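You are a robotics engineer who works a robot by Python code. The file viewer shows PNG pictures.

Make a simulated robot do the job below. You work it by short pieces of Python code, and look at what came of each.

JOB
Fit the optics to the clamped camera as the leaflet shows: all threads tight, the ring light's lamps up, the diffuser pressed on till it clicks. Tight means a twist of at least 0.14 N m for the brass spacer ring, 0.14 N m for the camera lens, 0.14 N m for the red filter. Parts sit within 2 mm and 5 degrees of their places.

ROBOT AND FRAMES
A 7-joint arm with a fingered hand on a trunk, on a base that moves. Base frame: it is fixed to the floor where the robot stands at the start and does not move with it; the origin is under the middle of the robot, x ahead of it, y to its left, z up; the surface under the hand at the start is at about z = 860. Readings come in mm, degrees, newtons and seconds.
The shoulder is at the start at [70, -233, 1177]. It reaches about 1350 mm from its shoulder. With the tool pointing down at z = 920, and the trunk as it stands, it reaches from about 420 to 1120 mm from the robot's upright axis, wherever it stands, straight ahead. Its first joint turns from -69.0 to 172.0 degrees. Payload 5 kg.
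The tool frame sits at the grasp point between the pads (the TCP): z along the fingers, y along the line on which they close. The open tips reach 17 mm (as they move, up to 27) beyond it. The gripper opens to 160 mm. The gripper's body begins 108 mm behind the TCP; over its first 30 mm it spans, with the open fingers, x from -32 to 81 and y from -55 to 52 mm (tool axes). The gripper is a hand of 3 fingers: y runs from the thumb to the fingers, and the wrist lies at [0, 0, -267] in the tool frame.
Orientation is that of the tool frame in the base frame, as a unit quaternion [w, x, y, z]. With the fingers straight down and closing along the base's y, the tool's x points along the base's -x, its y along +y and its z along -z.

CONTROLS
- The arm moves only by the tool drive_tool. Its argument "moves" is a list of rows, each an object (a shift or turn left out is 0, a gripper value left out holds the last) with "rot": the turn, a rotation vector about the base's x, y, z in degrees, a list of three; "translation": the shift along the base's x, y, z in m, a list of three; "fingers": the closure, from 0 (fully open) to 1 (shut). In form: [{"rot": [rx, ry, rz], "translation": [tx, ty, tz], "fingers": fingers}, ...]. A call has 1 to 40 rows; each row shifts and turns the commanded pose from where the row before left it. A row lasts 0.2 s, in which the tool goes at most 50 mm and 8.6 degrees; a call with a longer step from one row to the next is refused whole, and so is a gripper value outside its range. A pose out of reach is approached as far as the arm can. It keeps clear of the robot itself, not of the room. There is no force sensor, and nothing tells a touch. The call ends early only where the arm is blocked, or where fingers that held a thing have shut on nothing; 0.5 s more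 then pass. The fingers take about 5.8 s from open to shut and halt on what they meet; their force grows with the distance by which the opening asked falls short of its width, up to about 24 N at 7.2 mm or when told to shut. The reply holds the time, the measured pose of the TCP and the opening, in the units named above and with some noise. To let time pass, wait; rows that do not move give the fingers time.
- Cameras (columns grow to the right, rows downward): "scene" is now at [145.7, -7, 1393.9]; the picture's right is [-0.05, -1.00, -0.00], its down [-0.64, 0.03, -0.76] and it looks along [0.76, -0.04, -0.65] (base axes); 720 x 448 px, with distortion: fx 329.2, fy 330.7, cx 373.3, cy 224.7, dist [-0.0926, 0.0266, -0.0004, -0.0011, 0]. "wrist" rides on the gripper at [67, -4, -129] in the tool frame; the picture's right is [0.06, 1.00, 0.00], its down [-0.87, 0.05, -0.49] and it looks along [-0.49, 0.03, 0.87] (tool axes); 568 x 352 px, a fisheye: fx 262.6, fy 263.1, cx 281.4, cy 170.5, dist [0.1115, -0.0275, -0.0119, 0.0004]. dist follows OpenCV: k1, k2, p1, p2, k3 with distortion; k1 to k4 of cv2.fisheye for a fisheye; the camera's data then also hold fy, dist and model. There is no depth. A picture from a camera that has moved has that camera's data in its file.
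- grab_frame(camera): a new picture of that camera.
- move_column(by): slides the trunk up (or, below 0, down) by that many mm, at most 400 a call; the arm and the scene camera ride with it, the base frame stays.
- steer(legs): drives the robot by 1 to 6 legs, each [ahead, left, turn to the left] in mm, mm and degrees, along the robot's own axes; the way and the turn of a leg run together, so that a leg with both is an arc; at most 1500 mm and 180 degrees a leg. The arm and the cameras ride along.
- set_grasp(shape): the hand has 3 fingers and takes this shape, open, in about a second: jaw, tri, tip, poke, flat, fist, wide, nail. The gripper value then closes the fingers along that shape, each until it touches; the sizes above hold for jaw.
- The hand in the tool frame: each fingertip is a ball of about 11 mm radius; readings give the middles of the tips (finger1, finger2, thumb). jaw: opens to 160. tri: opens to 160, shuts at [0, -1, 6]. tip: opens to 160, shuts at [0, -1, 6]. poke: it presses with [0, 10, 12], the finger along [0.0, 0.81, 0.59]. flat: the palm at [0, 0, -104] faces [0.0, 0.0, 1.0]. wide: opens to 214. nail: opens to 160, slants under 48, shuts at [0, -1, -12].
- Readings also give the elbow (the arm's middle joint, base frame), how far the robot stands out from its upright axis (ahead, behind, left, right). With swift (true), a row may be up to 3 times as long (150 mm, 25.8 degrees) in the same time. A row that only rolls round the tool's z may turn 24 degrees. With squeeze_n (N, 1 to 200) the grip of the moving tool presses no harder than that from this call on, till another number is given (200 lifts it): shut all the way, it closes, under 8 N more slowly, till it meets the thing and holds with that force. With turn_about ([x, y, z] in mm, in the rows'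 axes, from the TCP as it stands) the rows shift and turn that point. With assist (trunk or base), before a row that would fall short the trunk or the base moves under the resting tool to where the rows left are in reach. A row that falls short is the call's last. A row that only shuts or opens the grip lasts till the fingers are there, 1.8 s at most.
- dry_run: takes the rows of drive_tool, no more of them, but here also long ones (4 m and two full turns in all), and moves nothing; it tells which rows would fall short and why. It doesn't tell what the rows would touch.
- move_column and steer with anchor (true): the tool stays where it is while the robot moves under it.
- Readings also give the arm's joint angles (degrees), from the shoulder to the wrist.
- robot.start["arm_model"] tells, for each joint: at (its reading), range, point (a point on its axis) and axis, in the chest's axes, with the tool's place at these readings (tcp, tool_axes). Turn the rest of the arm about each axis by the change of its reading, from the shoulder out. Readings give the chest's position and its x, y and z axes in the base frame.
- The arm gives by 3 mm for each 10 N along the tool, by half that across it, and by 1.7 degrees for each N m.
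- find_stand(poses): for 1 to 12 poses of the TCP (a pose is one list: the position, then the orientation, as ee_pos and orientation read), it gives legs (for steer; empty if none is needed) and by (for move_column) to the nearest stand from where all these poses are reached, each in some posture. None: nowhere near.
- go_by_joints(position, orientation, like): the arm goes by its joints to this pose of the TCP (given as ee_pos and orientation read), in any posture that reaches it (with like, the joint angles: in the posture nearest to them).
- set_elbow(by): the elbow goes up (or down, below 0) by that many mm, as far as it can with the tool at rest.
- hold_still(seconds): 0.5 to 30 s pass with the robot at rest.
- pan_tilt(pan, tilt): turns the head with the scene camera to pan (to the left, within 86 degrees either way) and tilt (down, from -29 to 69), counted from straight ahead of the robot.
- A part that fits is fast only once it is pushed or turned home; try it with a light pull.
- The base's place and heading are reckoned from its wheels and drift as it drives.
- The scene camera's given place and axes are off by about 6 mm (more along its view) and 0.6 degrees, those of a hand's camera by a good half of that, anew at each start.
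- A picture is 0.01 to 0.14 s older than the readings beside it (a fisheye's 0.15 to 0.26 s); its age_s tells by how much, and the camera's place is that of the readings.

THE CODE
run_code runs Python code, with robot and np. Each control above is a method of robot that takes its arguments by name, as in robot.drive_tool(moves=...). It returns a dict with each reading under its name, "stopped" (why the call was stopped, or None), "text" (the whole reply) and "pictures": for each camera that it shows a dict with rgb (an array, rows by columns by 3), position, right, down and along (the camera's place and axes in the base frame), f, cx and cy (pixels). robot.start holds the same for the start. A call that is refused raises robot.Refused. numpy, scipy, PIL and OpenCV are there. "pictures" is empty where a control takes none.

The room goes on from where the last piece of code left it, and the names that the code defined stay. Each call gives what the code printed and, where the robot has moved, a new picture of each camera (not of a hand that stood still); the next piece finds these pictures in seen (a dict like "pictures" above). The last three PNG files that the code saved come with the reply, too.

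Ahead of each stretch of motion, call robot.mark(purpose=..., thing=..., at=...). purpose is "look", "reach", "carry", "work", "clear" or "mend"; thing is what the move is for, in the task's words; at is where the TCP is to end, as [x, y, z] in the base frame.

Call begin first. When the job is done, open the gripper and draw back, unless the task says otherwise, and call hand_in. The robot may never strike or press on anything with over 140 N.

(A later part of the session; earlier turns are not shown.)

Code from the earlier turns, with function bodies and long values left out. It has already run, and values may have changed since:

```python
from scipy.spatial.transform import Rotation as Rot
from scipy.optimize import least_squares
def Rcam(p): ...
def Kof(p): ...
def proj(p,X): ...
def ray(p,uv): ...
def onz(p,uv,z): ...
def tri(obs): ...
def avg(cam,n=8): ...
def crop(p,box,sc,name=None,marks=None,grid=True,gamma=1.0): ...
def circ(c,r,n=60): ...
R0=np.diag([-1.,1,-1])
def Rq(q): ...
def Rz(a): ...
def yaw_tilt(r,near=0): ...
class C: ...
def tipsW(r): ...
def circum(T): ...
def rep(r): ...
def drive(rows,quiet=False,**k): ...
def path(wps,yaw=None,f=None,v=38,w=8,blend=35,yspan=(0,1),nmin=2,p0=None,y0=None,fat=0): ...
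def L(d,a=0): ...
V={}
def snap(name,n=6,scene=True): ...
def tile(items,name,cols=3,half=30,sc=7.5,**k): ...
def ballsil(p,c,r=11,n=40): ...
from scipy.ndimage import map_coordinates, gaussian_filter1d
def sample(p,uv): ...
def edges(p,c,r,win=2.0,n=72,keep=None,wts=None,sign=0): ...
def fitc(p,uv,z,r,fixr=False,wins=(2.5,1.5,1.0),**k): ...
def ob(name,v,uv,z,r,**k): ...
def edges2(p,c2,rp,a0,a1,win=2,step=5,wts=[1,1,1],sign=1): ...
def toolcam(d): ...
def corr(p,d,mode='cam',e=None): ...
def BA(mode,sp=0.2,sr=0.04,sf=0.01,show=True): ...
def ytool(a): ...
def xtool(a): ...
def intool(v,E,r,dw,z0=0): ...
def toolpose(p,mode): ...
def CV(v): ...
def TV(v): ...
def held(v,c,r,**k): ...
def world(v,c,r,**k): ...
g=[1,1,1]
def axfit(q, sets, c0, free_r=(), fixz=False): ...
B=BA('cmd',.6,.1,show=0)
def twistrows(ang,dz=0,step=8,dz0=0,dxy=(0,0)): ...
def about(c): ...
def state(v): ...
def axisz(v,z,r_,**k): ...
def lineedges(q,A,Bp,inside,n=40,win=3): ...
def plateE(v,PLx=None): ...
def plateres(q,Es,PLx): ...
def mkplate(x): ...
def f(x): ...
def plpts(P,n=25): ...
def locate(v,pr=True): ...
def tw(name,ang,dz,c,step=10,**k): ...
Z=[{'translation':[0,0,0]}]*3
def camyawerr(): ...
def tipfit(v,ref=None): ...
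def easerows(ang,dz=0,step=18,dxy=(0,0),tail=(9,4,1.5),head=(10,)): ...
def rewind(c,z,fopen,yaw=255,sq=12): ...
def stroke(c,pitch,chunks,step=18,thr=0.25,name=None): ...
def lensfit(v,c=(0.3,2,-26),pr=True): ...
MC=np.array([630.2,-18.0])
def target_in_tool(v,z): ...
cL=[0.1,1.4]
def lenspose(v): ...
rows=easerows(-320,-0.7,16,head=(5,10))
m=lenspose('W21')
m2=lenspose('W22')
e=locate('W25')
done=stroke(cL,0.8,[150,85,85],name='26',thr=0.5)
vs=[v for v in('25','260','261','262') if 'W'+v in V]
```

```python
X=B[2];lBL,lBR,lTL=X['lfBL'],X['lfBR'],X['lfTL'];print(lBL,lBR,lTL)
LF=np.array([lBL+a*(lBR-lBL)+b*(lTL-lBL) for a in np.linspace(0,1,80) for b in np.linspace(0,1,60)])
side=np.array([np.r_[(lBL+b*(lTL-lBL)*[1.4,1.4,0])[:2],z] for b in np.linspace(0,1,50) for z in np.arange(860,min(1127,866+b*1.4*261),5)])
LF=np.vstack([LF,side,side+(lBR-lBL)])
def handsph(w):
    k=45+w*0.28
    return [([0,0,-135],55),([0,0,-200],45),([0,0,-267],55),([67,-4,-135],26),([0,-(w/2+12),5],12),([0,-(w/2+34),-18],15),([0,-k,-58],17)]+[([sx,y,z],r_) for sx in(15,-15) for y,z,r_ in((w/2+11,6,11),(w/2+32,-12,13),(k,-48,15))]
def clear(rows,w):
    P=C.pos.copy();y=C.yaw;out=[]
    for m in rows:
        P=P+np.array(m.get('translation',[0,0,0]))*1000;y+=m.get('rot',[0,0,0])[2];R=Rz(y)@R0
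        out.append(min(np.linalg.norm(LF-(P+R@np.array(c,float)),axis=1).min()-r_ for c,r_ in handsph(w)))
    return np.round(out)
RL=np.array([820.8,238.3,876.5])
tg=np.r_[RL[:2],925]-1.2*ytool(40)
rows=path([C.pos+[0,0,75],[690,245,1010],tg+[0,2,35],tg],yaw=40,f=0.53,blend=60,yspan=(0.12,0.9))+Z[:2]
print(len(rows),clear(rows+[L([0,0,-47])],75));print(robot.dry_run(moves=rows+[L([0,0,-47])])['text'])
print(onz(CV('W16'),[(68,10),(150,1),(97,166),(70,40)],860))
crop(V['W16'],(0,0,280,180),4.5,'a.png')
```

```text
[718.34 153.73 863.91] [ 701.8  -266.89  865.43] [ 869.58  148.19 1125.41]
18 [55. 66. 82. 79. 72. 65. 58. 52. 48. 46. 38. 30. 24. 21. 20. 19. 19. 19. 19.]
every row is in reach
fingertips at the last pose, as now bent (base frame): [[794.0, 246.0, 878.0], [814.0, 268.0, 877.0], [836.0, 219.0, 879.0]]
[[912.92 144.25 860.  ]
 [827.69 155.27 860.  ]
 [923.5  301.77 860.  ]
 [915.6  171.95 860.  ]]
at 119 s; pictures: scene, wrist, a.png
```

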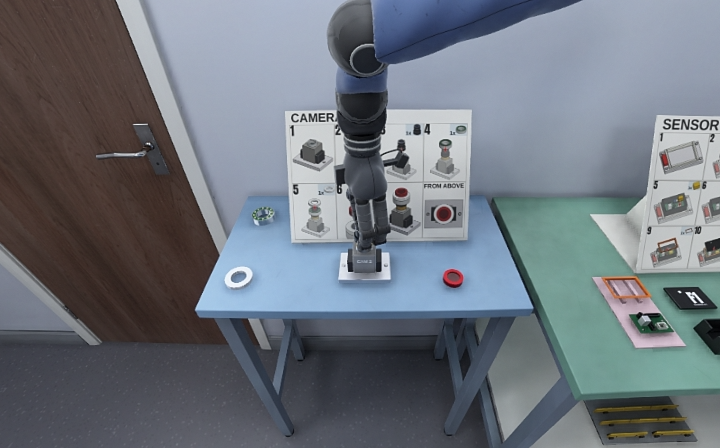

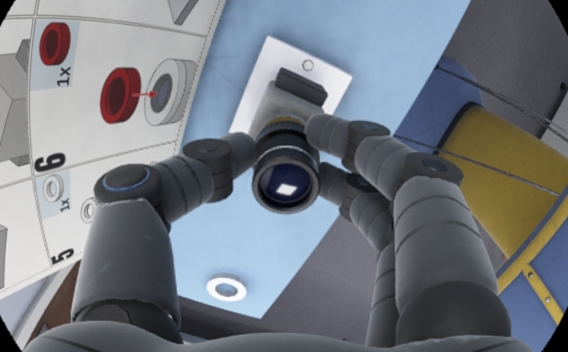

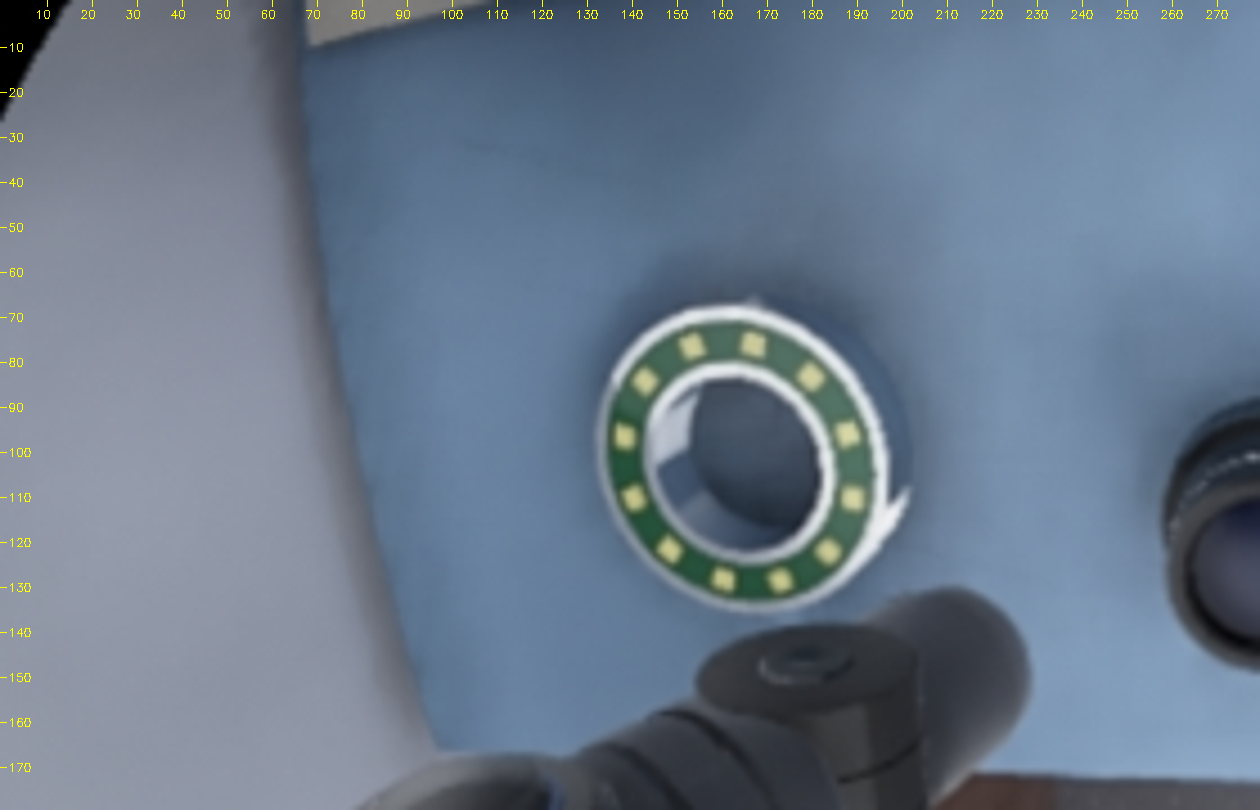

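```python
robot.mark(purpose='clear',thing='camera lens',at=(C.pos+[0,0,50]).tolist())
r=drive([{'fingers':0.70}])
tg=np.r_[RL[:2],925]-1.2*ytool(35)
rows=path([C.pos+[0,0,80],[690,245,1010],tg+[0,2,35],tg],yaw=35,f=0.53,blend=40,yspan=(0.15,0.9))+Z[:2]
print(clear(rows+[L([0,0,-47])],75))
robot.mark(purpose='reach',thing='ring light',at=tg.tolist())
r=drive(rows);snap('27');state('W27')
def leds(q,c,z,rl=23):
    a=q['rgb'];U=proj(q,circ([c[0],c[1],z],rl,720));I=sample(q,U)[:,0];I=gaussian_filter1d(I,5,mode='wrap')
    ph=np.angle(np.sum(I*np.exp(1j*12*np.linspace(0,2*np.pi,720,endpoint=False))))/12
    out=[]
    for k in range(12):
        t=ph+k*np.pi/6;p=np.array([c[0]+rl*np.cos(t),c[1]+rl*np.sin(t),z])
        for it_ in range(4):
            gx,gy=np.meshgrid(np.linspace(-3,3,25),np.linspace(-3.6,3.6,25));P=p+np.outer(gx.ravel(),[np.cos(t),np.sin(t),0])+np.outer(gy.ravel(),[-np.sin(t),np.cos(t),0])
            S=sample(q,proj(q,P));w=S[:,0];lo,hi=np.percentile(w,[15,95]);w=np.clip((w-lo)/(hi-lo+1e-6)-.4,0,.3);p=(P*w[:,None]).sum(0)/(w.sum()+1e-9)
        col=sample(q,proj(q,p))[0]
        if hi-lo>35 and col[0]>col[2]*1.08: out.append((t,proj(q,p)[0]))
    return out
def ledfit(q,c,z,rl=None,tilt=False):
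    Ls=leds(q,c,z);T=np.array([l[0] for l in Ls]);U=np.array([l[1] for l in Ls])
    def f(x):
        r_=x[2] if rl is None else rl;zz=z if rl is None else x[2];P=np.c_[r_*np.cos(T+x[3]),r_*np.sin(T+x[3]),0*T]
        if tilt: P=P@Rot.from_rotvec([-x[5],x[4],0],degrees=True).as_matrix().T
        return (proj(q,P+[x[0],x[1],zz])-U).ravel()
    o=least_squares(f,[c[0],c[1],23 if rl is None else z,0]+([0,0] if tilt else []),loss='cauchy',f_scale=.2);print('leds',len(T),o.x,'rms',np.sqrt(np.mean(o.fun**2)).round(2));return o.x,U
x,U=ledfit(CV('W27'),RL,876.5);ledfit(CV('W16'),[820.6,237.1],876.5);ledfit(CV('W17'),[821,238],876.5)
G=world('W27',[x[0],x[1],876.5],29,wts=g,sign=-1);G2=world('W27',[x[0],x[1],876.5],16.5,wts=g,sign=1)
crop(V['W27'],(190,60,390,200),6,'a.png',marks=G['marks']+G2['marks']+[(U,(255,0,0))])
F=axisz('S27',991,16.2,wts=g,sign=1,keep=[(180,360)],fixr=True)
tile([('S27',365,236,F['marks']),('S27',365,236)],'b.png',cols=2,half=26,sc=11,gamma=.7)
```

```text
t=120.0 stop=None pos=[630.2, -17.2, 966.3] err=[-2.23  0.84  5.33] yaw=104.79 (err -0.21) tilt=[-0.07 -0.09] w=48.0
   tips=[[14.1, 35.0, 6.4], [-15.0, 33.8, 6.7], [-1.4, -35.6, 5.0]] q=[126.6, 21.1, -116.7, 118.8, -63.1, 23.8, -9.5]
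[55. 66. 83. 82. 74. 66. 59. 53. 49. 51. 39. 26. 20. 17. 16. 15. 15. 15. 15.]
t=123.6 stop=None pos=[820.0, 236.3, 931.3] err=[-1.49 -1.02  6.3 ] yaw=35.17 (err 0.17) tilt=[ 0.07 -0.22] w=74.4
   tips=[[15.3, 47.8, 6.1], [-15.2, 48.4, 6.5], [0.2, -48.3, 5.4]] q=[113.4, -7.8, -115.0, 70.5, -71.0, 30.7, 43.3]
   cmd [821.49 237.32 925.  ] 35.0 cam-err [-0.51 -1.12  4.87] cam yaw err 0.05 tilt [ 0.02 -0.21]
leds 12 [820.9  238.55  22.4   -0.  ] rms 0.34
leds 12 [820.98 237.3   22.62  -0.  ] rms 0.05
leds 9 [821.17 237.98  22.65  -0.  ] rms 0.05
world W27 [820.9  238.52 876.5 ] r 28.27 rms 0.1 71
world W27 [820.92 238.55 876.5 ] r 16.12 rms 0.11 69
axis height S27 [629.89 -17.89 988.99] r 16.2 0.14
at 124 s; pictures: scene, wrist, a.png, b.png
```

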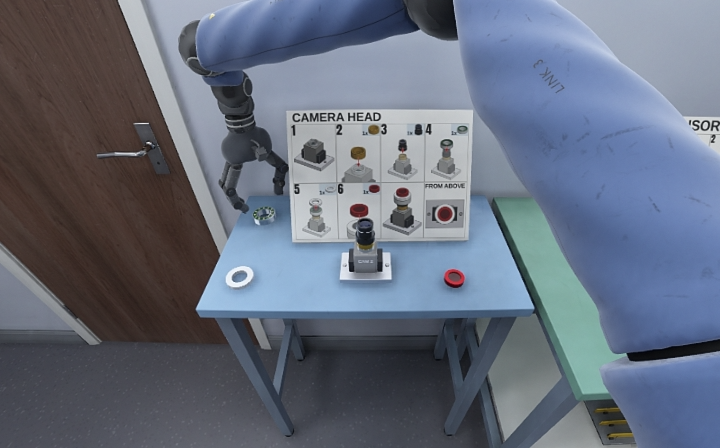

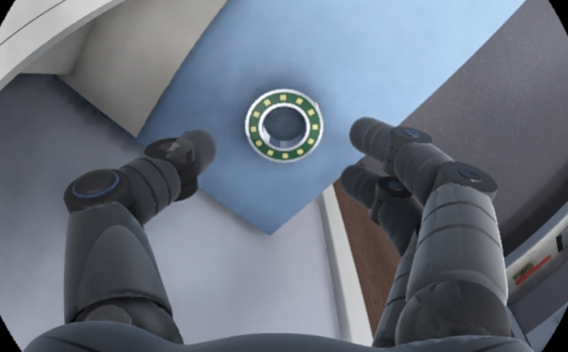

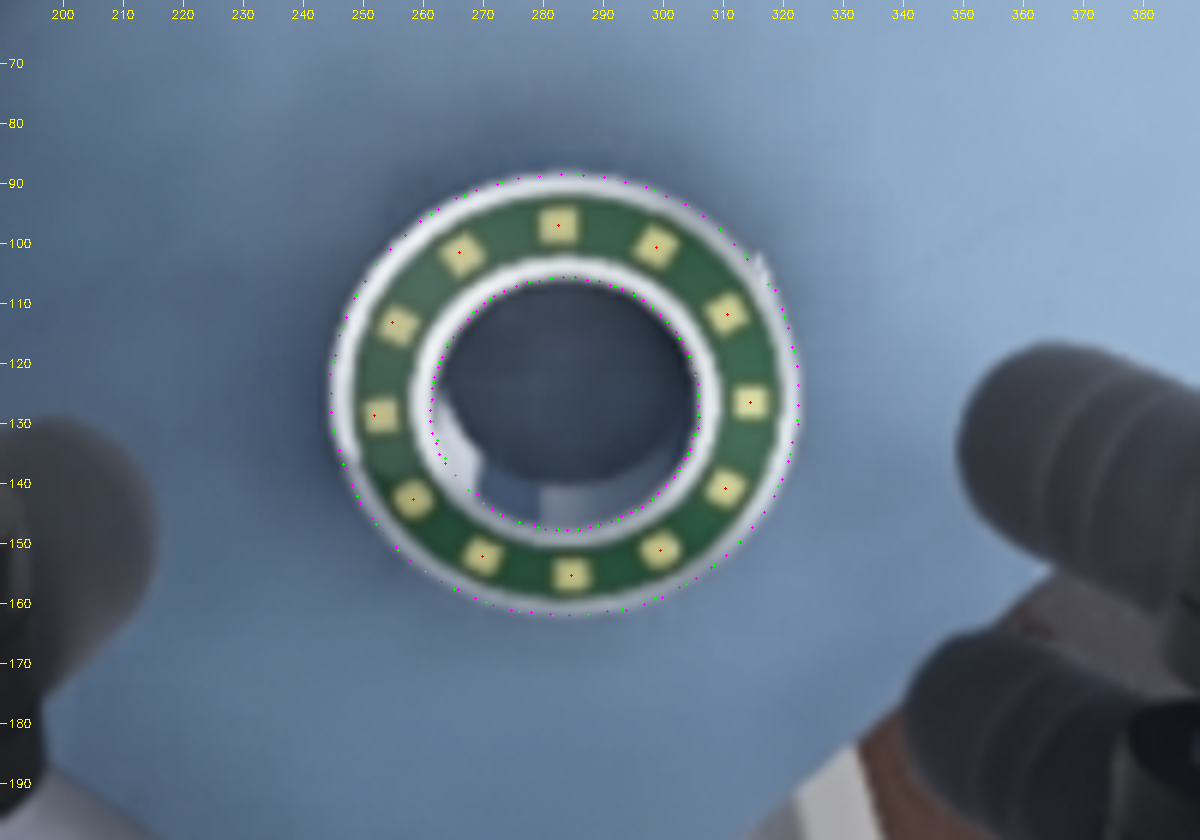

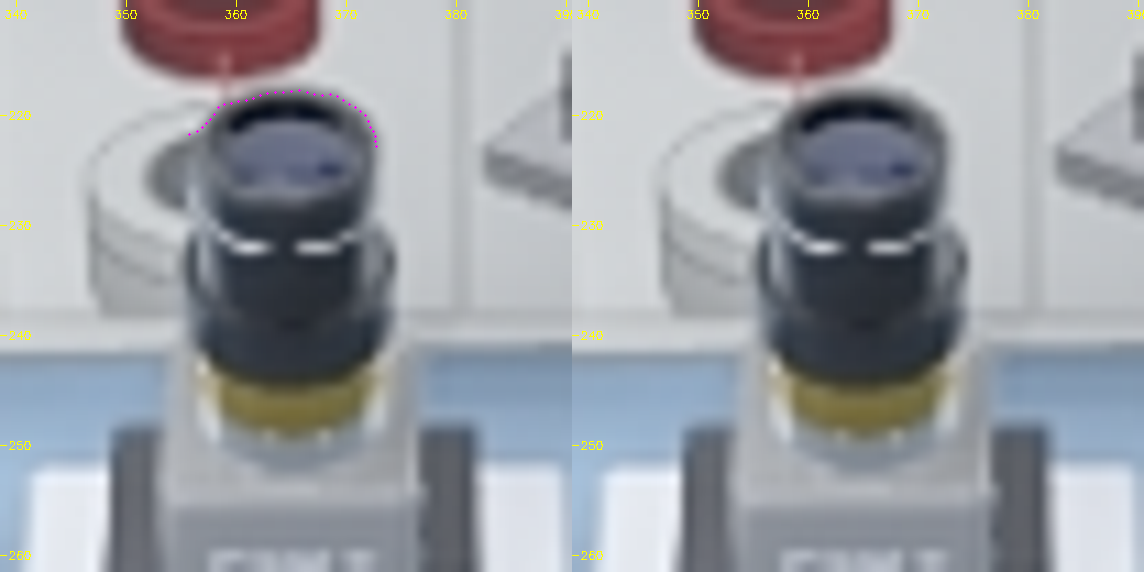

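```python
x,U=ledfit(TV('W27'),[0,1.3],52,rl=22.85)
drift=np.array([0.5,-1.2,876.5+x[2]-925]);print(drift);C.pos=C.pos+drift
tg=C.pos+(x[0]+0.0)*xtool(35)+(x[1]-1.0)*ytool(35);tg[2]=878.3
robot.mark(purpose='reach',thing='ring light',at=tg.tolist())
r=drive(path([tg],f=0.56,v=16)+Z[:2]);snap('28');state('W28')
x,U=ledfit(TV('W28'),[0,1.0],2,rl=22.85);ledfit(TV('W28'),x[:2],x[2],rl=22.85,tilt=True)
crop(V['W28'],(170,80,400,230),5.5,'a.png',marks=[(U,(255,0,0))])
crop(V['S28'],(215,150,315,240),9,'b.png')
```

```text
leds 11 [-1.6   1.47 52.25 -0.  ] rms 0.76
[ 0.5  -1.2   3.75]
t=125.3 stop=None pos=[819.5, 239.7, 880.8] err=[-3.53  2.28  2.5 ] yaw=35.17 (err 0.17) tilt=[ 0.18 -0.18] w=70.2
   tips=[[15.3, 44.8, 6.0], [-15.3, 45.8, 5.5], [-0.6, -47.1, 5.0]] q=[110.4, -8.3, -116.6, 70.7, -68.5, 28.2, 44.5]
   cmd [823.03 237.42 878.3 ] 35.0 cam-err [-2.72  1.52  2.16] cam yaw err 0.1 tilt [ 0.06 -0.12]
leds 12 [ 0.62 -0.06  2.55  0.  ] rms 0.09
leds 12 [ 0.57 -0.07  2.67 -0.   -0.12  0.23] rms 0.05
at 125 s; pictures: scene, wrist, a.png, b.png
```

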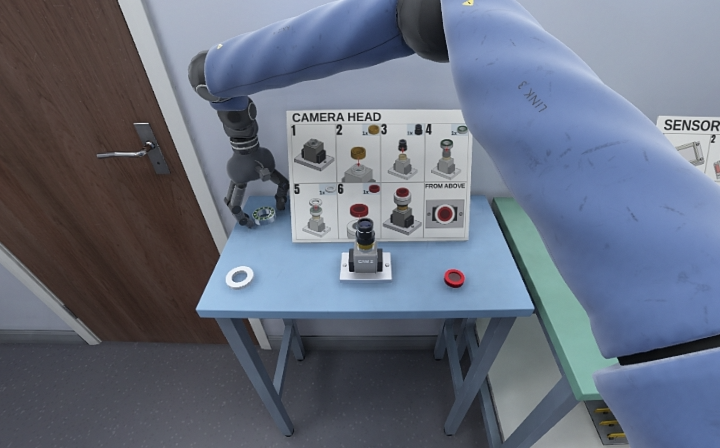

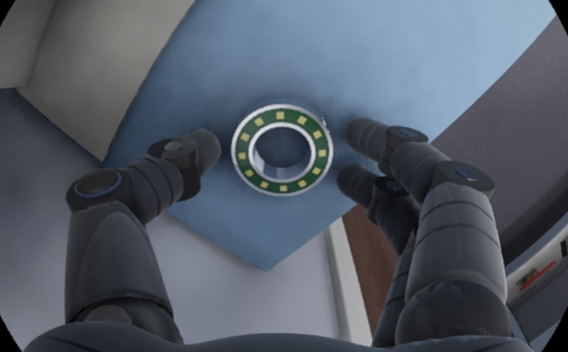

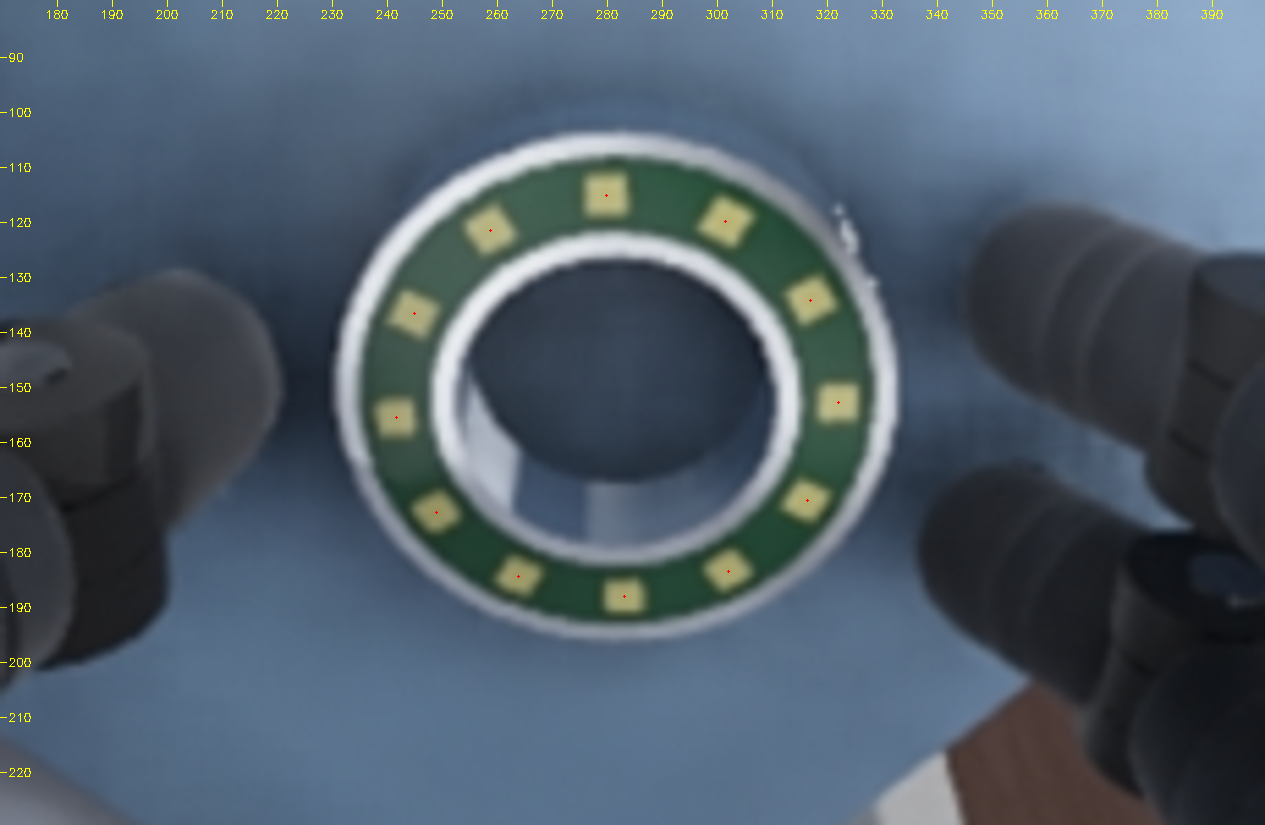

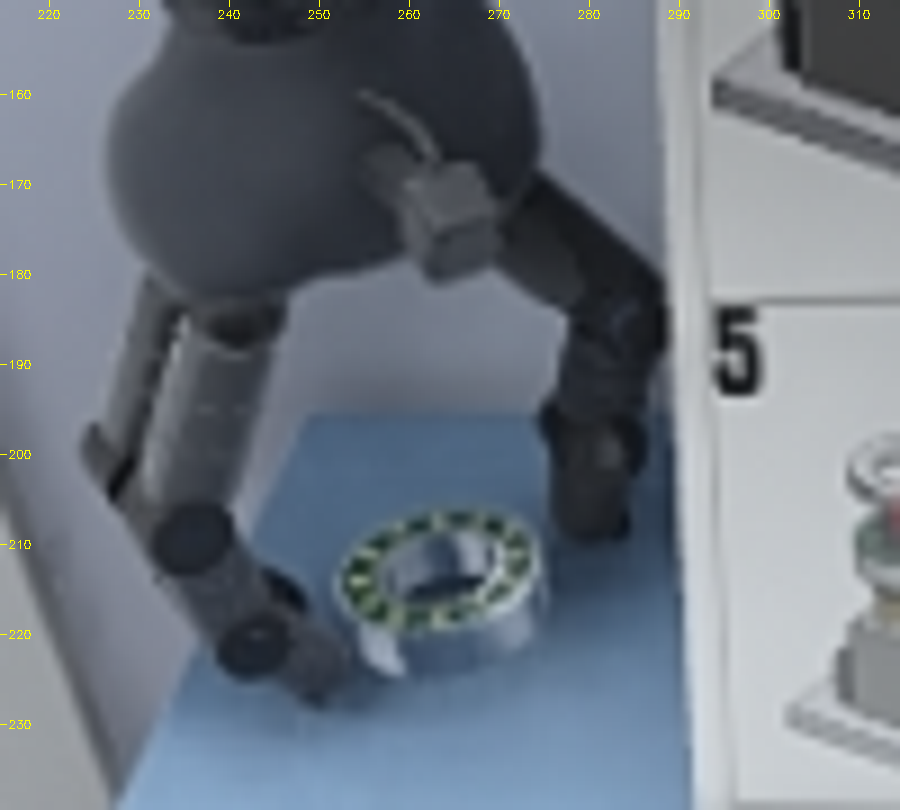

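```python
tg=C.pos+0.6*xtool(35)-0.7*ytool(35)+[0,0,-0.9]
robot.mark(purpose='reach',thing='ring light',at=tg.tolist())
r=drive(path([tg],f=0.6,nmin=1)+[{'fingers':1.0}],squeeze_n=14);snap('29',4,False)
x,U=ledfit(TV('W29'),[0,0.7],1.8,rl=22.85,tilt=True)
if abs(x[4])<2.5 and abs(x[5])<2.5 and 45<r['gripper_width']<60:
    tg=np.r_[631.2,-18.6,1022]-x[1]*ytool(10)-x[0]*xtool(10)
    rows=path([C.pos+[0,2,75],[685,242,1030],tg+[0,30,22],tg],yaw=10,blend=45,yspan=(0.5,1))+Z[:2]
    print(clear(rows,55));print(robot.dry_run(moves=rows)['text'])
    robot.mark(purpose='carry',thing='ring light',at=tg.tolist())
    r=drive(rows);snap('30');state('W30');e=locate('W30')
    x,U=ledfit(TV('W30'),x[:2],x[2],rl=22.85,tilt=True);t=target_in_tool('W30',989.3);print('lens top in tool',t)
    crop(V['W30'],(170,60,400,210),5.5,'a.png',marks=[(U,(255,0,0))]+[(proj(V['W30']['q'],circ(np.r_[MC,989.3],r_)),(255,0,255)) for r_ in(16.2,12.7)],gamma=.7)
    crop(V['S30'],(315,165,415,265),9,'b.png')
```

```text
t=127.0 stop=None pos=[820.8, 238.8, 879.5] err=[-2.14  2.3   2.1 ] yaw=35.17 (err 0.17) tilt=[ 0.18 -0.18] w=49.9
   tips=[[15.4, 36.0, 6.3], [-14.6, 36.1, 5.8], [-0.9, -35.8, 5.8]] q=[110.4, -8.2, -116.6, 70.7, -68.5, 28.2, 44.5]
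leds 12 [ 0.36  2.14  1.83  0.   -0.38 -0.35] rms 0.4
[ 22.  22.  23.  23.  24.  38.  64.  81.  92. 102. 111. 120. 129. 133. 128. 126. 126. 126.]
every row is in reach
fingertips at the last pose, as now bent (base frame): [[608.0, 14.0, 1018.0], [638.0, 20.0, 1018.0], [635.0, -54.0, 1019.0]]
t=130.9 stop=None pos=[629.0, -20.3, 1024.2] err=[-2.93  0.35  2.2 ] yaw=10.10 (err 0.10) tilt=[ 0.12 -0.1 ] w=49.8
   tips=[[15.4, 36.0, 6.3], [-14.6, 36.1, 5.8], [-0.9, -35.8, 5.8]] q=[127.0, 23.1, -109.9, 117.4, -70.6, 27.6, 83.0]
   cmd [ 631.93  -20.65 1022.  ] 10.0 cam-err [-2.31  0.41  3.72] cam yaw err 0.1 tilt [ 0.12 -0.09]
   located W30 true-cmd [-1.15  0.47  2.08  0.01  0.02  0.02] n [40, 8, 27, 40] age 0.175
leds 12 [ 0.37  1.91  1.64  0.    0.62 -0.25] rms 0.05
lens top in tool [ 0.18  2.24 34.78]
at 131 s; pictures: scene, wrist, a.png, b.png
```

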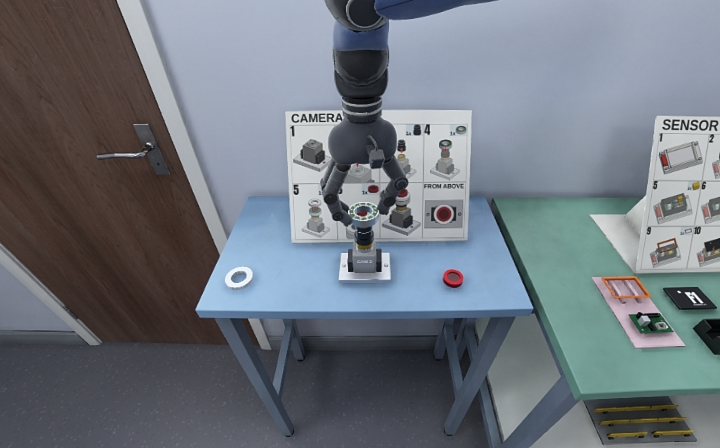

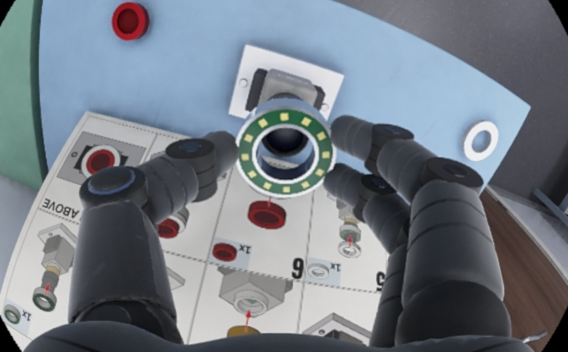

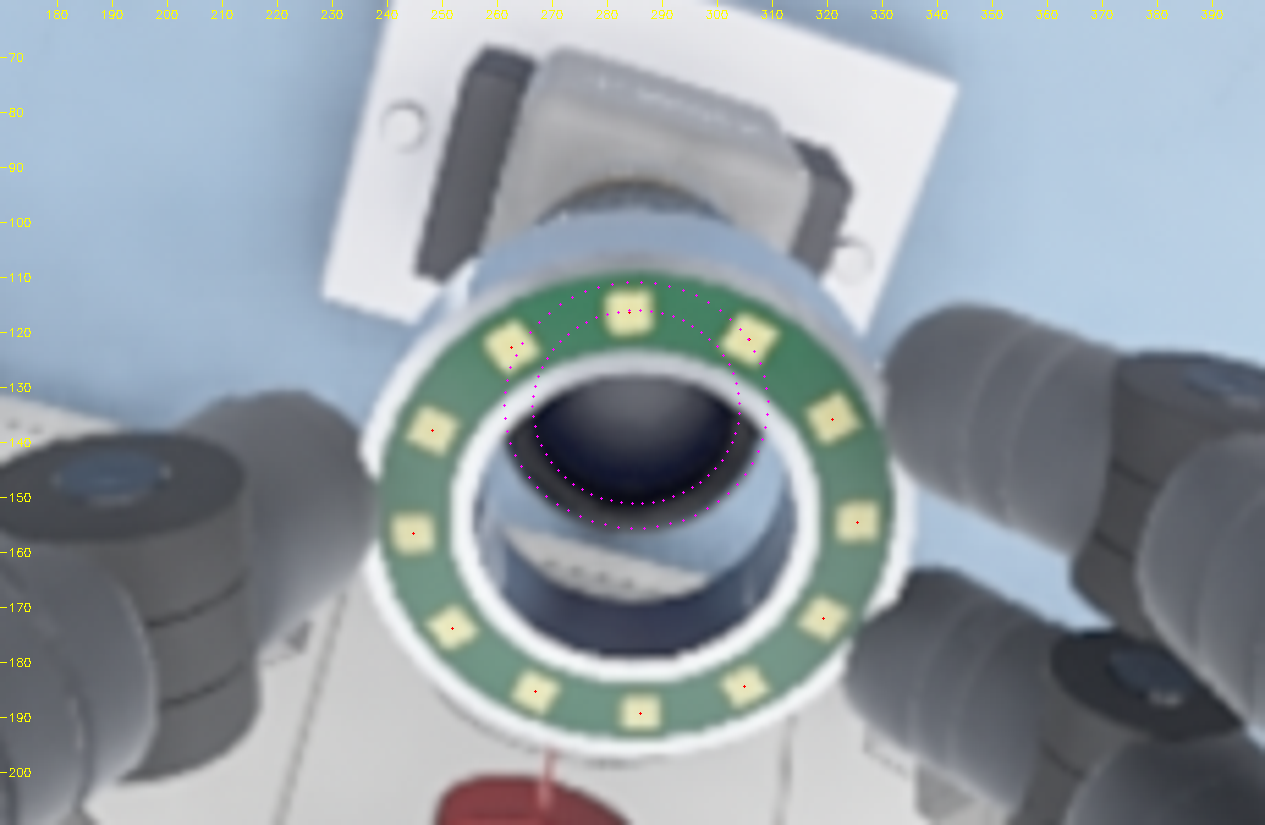

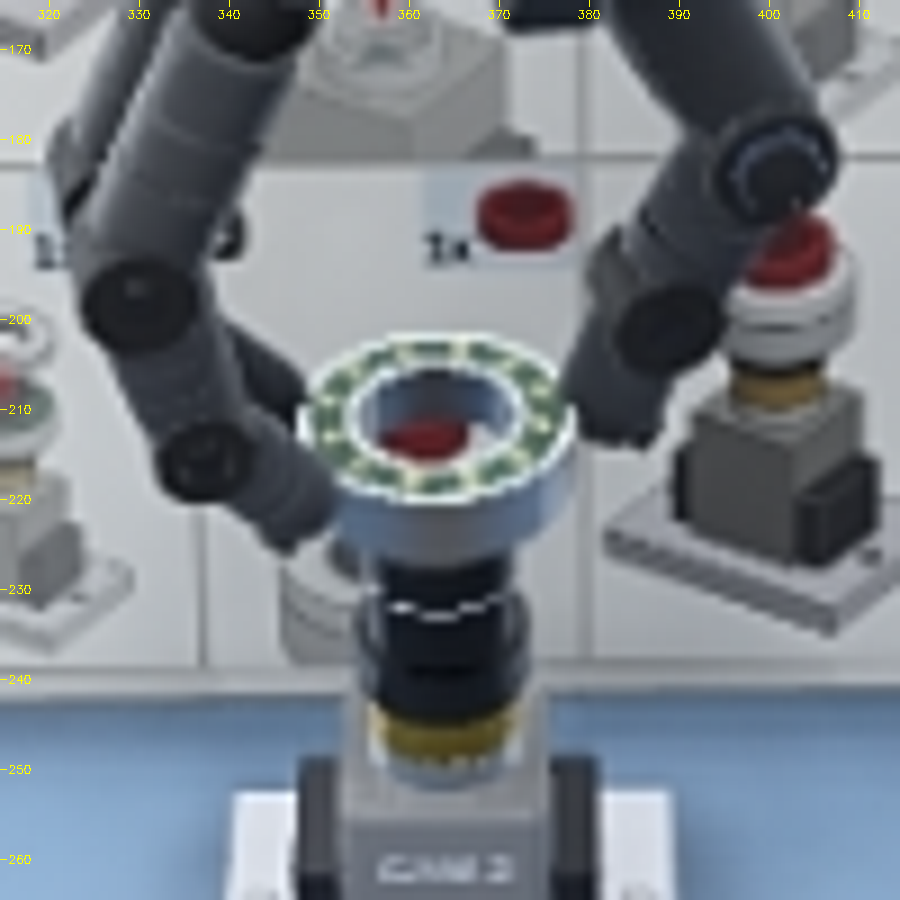

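```python
A=held('W30',t,16.2,wts=g,sign=1,keep=[(20,160)],fixr=True)
d=A['c'][:2]-(x[:2]+16*np.radians(x[4:6]));print(d)
tg=C.pos+d[0]*xtool(10)+d[1]*ytool(10);tg[2]=1008.3
robot.mark(purpose='carry',thing='ring light',at=[tg[0],tg[1],982])
r=drive(path([tg],v=7)+Z[:2]);snap('31');state('W31');e=locate('W31')
x,U=ledfit(TV('W31'),x[:2],x[2],rl=22.85,tilt=True);t=target_in_tool('W31',989.3);print('lens top in tool',t)
A=held('W31',t,16.2,wts=g,sign=1,keep=[(20,160)],fixr=True,wins=(1,1));A2=held('W31',t,12.7,wts=g,sign=1,keep=[(0,180)],fixr=True,wins=(1.5,1))
crop(V['W31'],(230,90,340,200),10,'a.png',marks=A['marks']+A2['marks'],gamma=.6)
```

```text
held W30 [-0.49  1.85 34.78] r 16.2 | by size [  49.12   -2.1  -131.13] rms 0.11 27
[-1.04  0.01]
t=131.8 stop=None pos=[628.6, -17.9, 1010.5] err=[-4.35  2.56  2.2 ] yaw=10.10 (err 0.10) tilt=[ 0.13 -0.22] w=49.8
   tips=[[15.4, 36.0, 6.3], [-14.6, 36.1, 5.8], [-0.9, -35.8, 5.8]] q=[125.9, 23.0, -110.2, 117.7, -70.2, 26.3, 83.4]
   cmd [ 632.95  -20.46 1008.3 ] 10.0 cam-err [-2.35  2.58  2.97] cam yaw err 0.2 tilt [ 0.08 -0.11]
   located W31 true-cmd [-1.31  1.14  0.98  0.    0.01  0.06] n [40, 8, 27, 40] age 0.175
leds 12 [ 0.37  1.91  1.66  0.    0.59 -0.25] rms 0.05
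lens top in tool [ 1.19  1.55 19.98]
held W31 [ 0.38  1.15 19.98] r 16.2 | by size [  49.13   -1.99 -131.13] rms 0.15 27
held W31 [ 0.72  1.23 19.98] r 12.7 | by size [ 3.69  1.03 14.36] rms 0.13 33
at 132 s; pictures: scene, wrist, a.png
```

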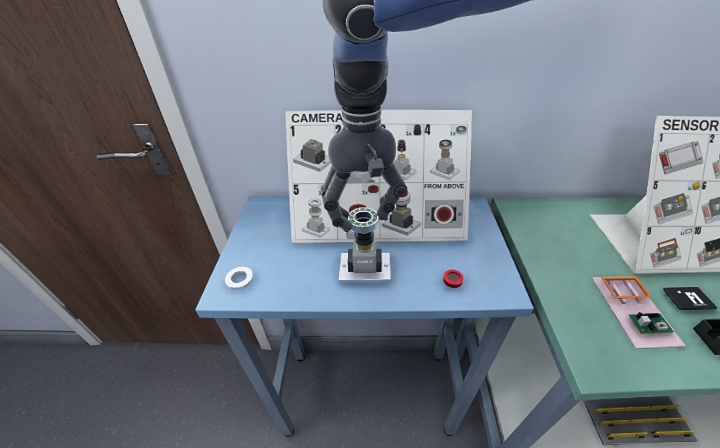

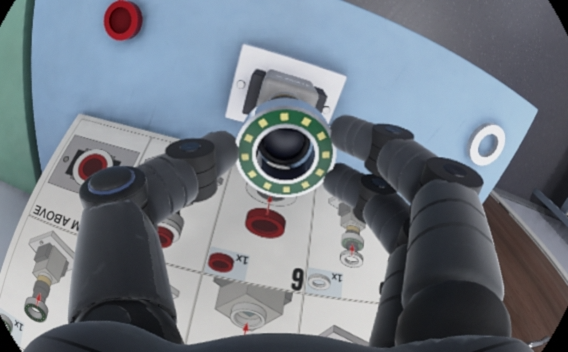

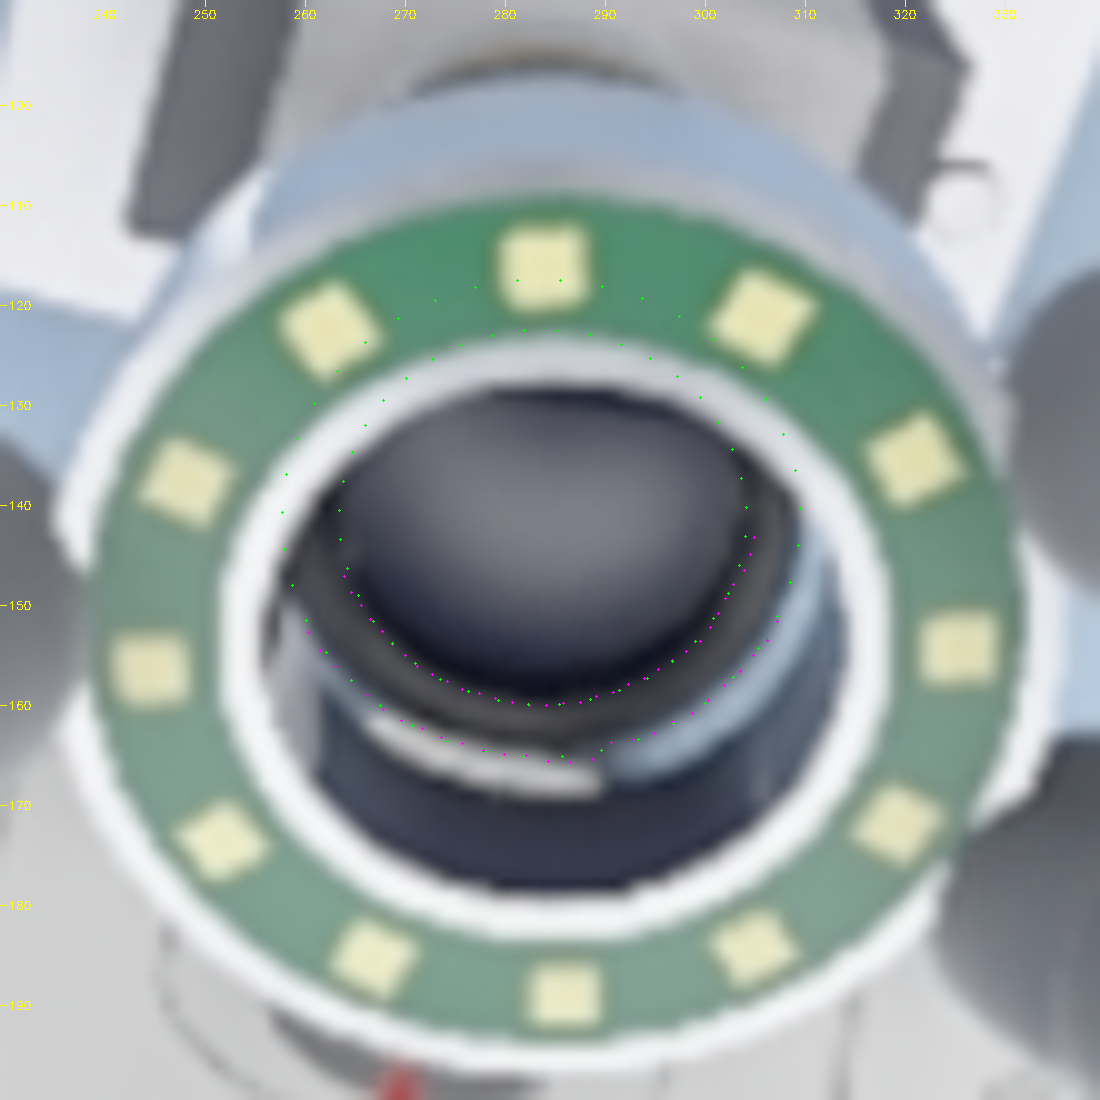

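```python
p1=C.pos-0.7*ytool(10)+0.1*xtool(10)+[0,0,-1];p2=p1+[0,0,-6]
robot.mark(purpose='carry',thing='ring light',at=[p1[0],p1[1],982])
r=drive(path([p1,p2],v=2.5,blend=0.5)+Z[:1]);snap('32',4,False);state('W32');e=locate('W32')
x,U=ledfit(TV('W32'),x[:2],x[2],rl=22.85,tilt=True);t=target_in_tool('W32',989.3);print('lens top in tool',t)
its=[('W32',285,150)]
if t[2]-x[2]<13 and abs(x[4])<2 and abs(x[5])<2:
    r=drive(path([np.r_[C.pos[:2],981.0]],v=5)+Z[:2]);snap('33');state('W33');e=locate('W33')
    x,U=ledfit(TV('W33'),x[:2],x[2],rl=22.85,tilt=True);t=target_in_tool('W33',989.3);print('lens top in tool',t,'ring top z',C.pos[2]+e[2]-x[2]);its.append(('W33',285,150))
    crop(V['S33'],(315,175,415,275),9,'b.png')
tile(its,'a.png',cols=2,half=60,sc=5.5,gamma=.7)
```

```text
t=133.3 stop=None pos=[630.2, -18.8, 1002.1] err=[-2.77  2.37  0.8 ] yaw=10.10 (err 0.10) tilt=[0. 0.] w=49.8
   tips=[[15.4, 36.0, 6.3], [-14.6, 36.1, 5.8], [-0.9, -35.8, 5.8]] q=[125.2, 23.1, -110.4, 117.9, -70.0, 25.6, 83.4]
   cmd [ 632.97  -21.17 1001.3 ] 10.0 cam-err [-3.66  1.37  1.38] cam yaw err 0.16 tilt [-0.09 -0.05]
   located W32 true-cmd [-1.88  1.06  0.73  0.01  0.02 -0.02] n [40, 6, 23, 40] age 0.174
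leds 12 [ 0.36  1.93  1.68  0.    1.1  -0.16] rms 0.06
lens top in tool [ 0.51  2.22 12.73]
t=135.2 stop=None pos=[629.4, -19.3, 984.5] err=[-3.57  1.87  3.5 ] yaw=10.10 (err 0.10) tilt=[-0.1  -0.12] w=49.7
   tips=[[15.4, 36.0, 6.3], [-14.6, 36.1, 5.8], [-0.9, -35.8, 5.8]] q=[124.2, 22.9, -111.4, 118.2, -69.0, 24.1, 83.7]
   cmd [632.97 -21.17 981.  ] 10.0 cam-err [-2.6   0.64  2.61] cam yaw err 0.17 tilt [-0.15 -0.07]
   located W33 true-cmd [-1.97  0.94  2.11  0.01  0.02  0.09] n [40, 6, 18, 40] age 0.174
leds 9 [ 0.8   2.01  1.21 -0.    1.89 -0.36] rms 0.04
lens top in tool [ 0.4   2.33 -6.19] ring top z 981.9043953798961
at 135 s; pictures: scene, wrist, b.png, a.png
```

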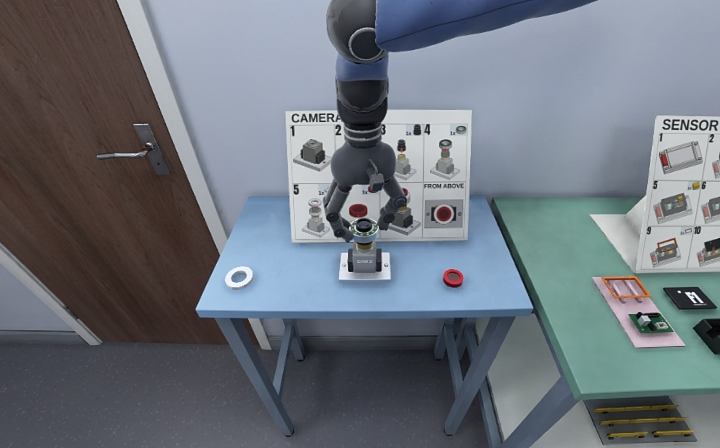

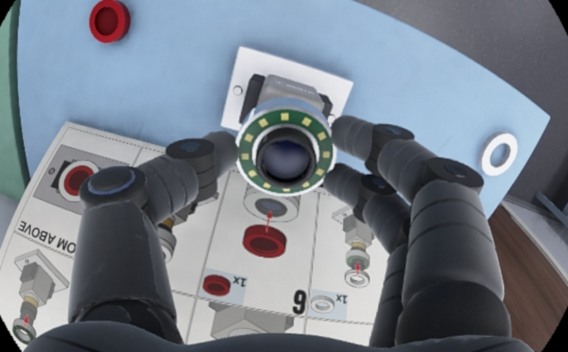

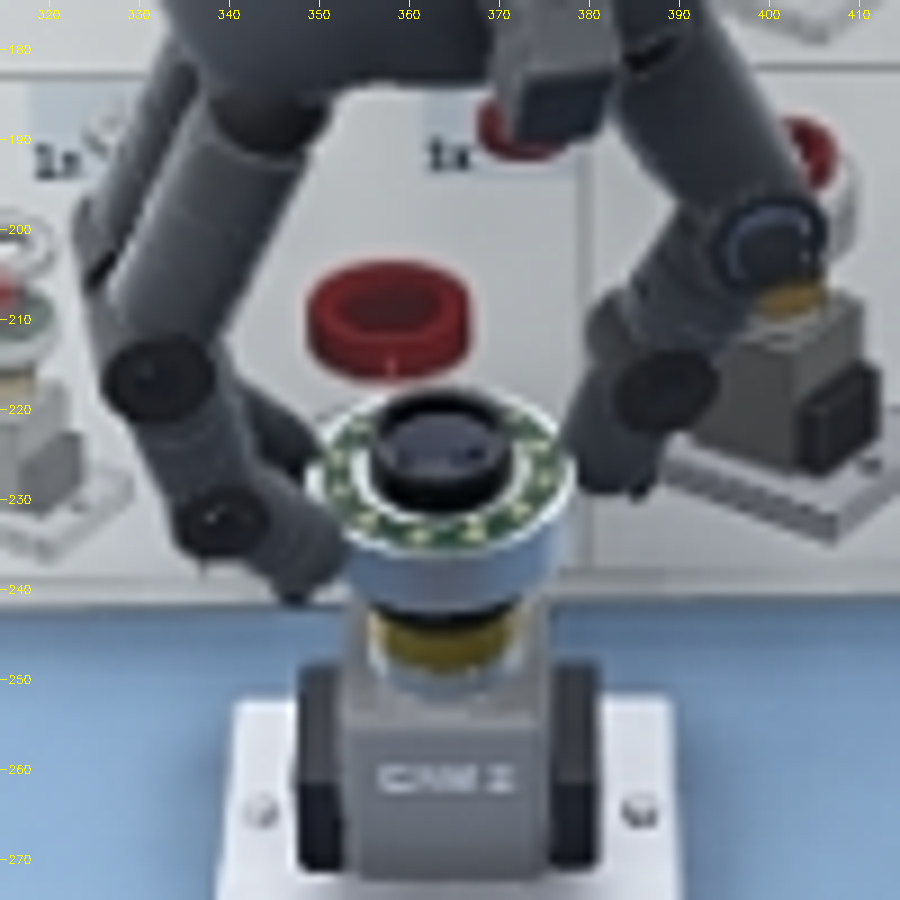

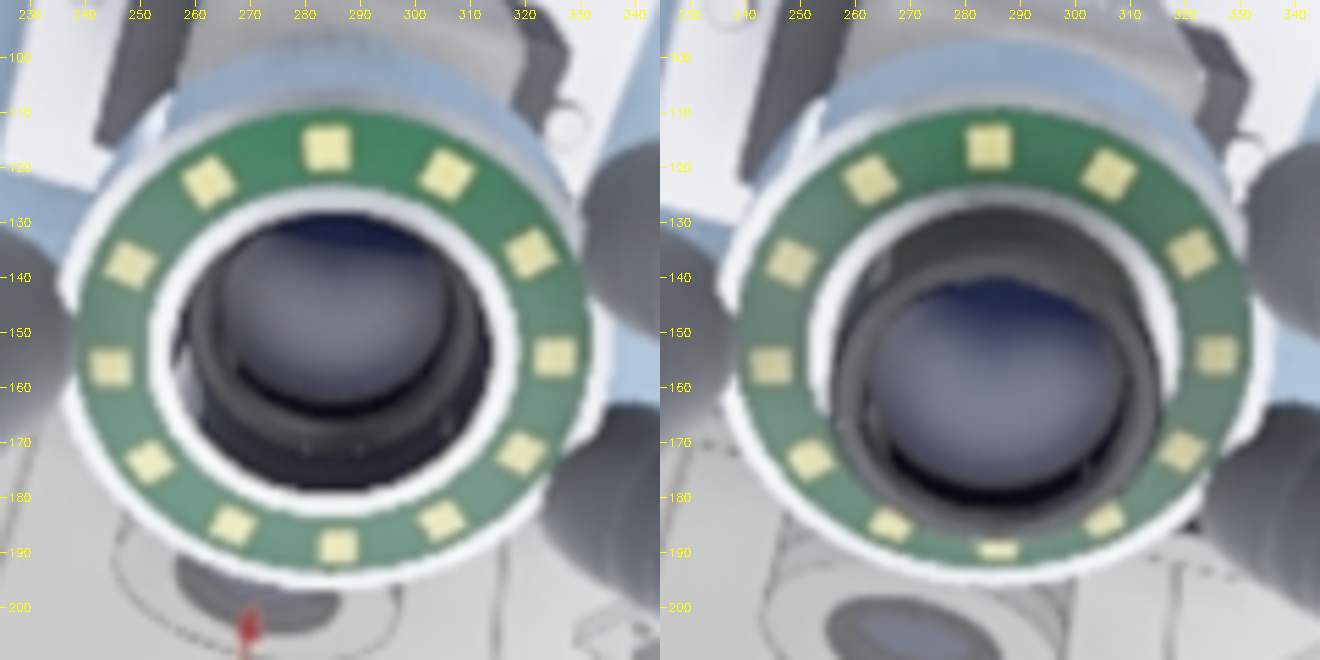

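```python
robot.mark(purpose='work',thing='ring light',at=(C.pos+[0,0,-3.5]).tolist())
r=drive(path([C.pos+[0,0,-3.5]],v=2)+Z[:2]);snap('34');state('W34');e=locate('W34')
x,U=ledfit(TV('W34'),x[:2],x[2],rl=22.85,tilt=True);t=target_in_tool('W34',989.3);print('lens top in tool',t,'ring top z',C.pos[2]+e[2]-x[2])
for v in('W33','W34'):
    A=held(v,[0.3,2.2,-7.5],16.2,wts=g,sign=1,keep=[(-10,30),(150,190)],fixr=True,wins=(1.5,1));A2=held(v,[0.3,2.2,-7.5],12.7,wts=g,sign=1,keep=[(40,140),(240,300)],wins=(1.5,1))
for v in('S30','S33','S34'): F=axisz(v,981 if v!='S30' else 1022,29,wts=g,sign=-1)
tile([('W33',285,150),('W34',285,150,A['marks']+A2['marks'])],'a.png',cols=2,half=60,sc=5.5,gamma=.7)
tile([('S33',364,234),('S34',364,234,F['marks'])],'b.png',cols=2,half=26,sc=11)
```

```text
t=136.1 stop=None pos=[628.9, -19.3, 984.0] err=[-4.07  1.87  6.5 ] yaw=10.10 (err 0.10) tilt=[0. 0.] w=49.8
   tips=[[15.4, 36.0, 6.3], [-14.6, 36.1, 5.8], [-0.9, -35.8, 5.8]] q=[124.1, 22.9, -111.3, 118.2, -68.9, 23.9, 83.7]
   cmd [632.97 -21.17 977.5 ] 10.0 cam-err [-2.4   1.07  7.  ] cam yaw err 0.2 tilt [-0.01  0.06]
   located W34 true-cmd [-1.71  1.24  4.46  0.01  0.02  0.12] n [40, 6, 17, 40] age 0.174
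leds 10 [ 1.    1.93  0.6  -0.    0.27 -0.13] rms 0.73
lens top in tool [ 0.71  2.08 -7.34] ring top z 981.3662029444376
held W33 [-0.37  2.25 -7.5 ] r 16.2 | by size [ 0.16  2.17 -8.32] rms 0.17 17
held W33 [ 0.9   2.09 -7.5 ] r 12.66 | by size [ 0.77  2.07 -7.24] rms 0.13 30
held W34 [-1.33  2.55 -7.5 ] r 16.2 | by size [ 0.47  2.3  -9.8 ] rms 0.33 13
held W34 [ 0.45  2.2  -7.5 ] r 12.87 | by size [ 1.24  2.11 -9.06] rms 0.12 30
axis height S30 [ 629.89  -17.96 1020.75] r 29.62 0.2
axis height S33 [629.89 -17.84 980.51] r 29.61 0.14
axis height S34 [629.89 -17.74 979.55] r 29.99 0.31
at 136 s; pictures: scene, wrist, a.png, b.png
```

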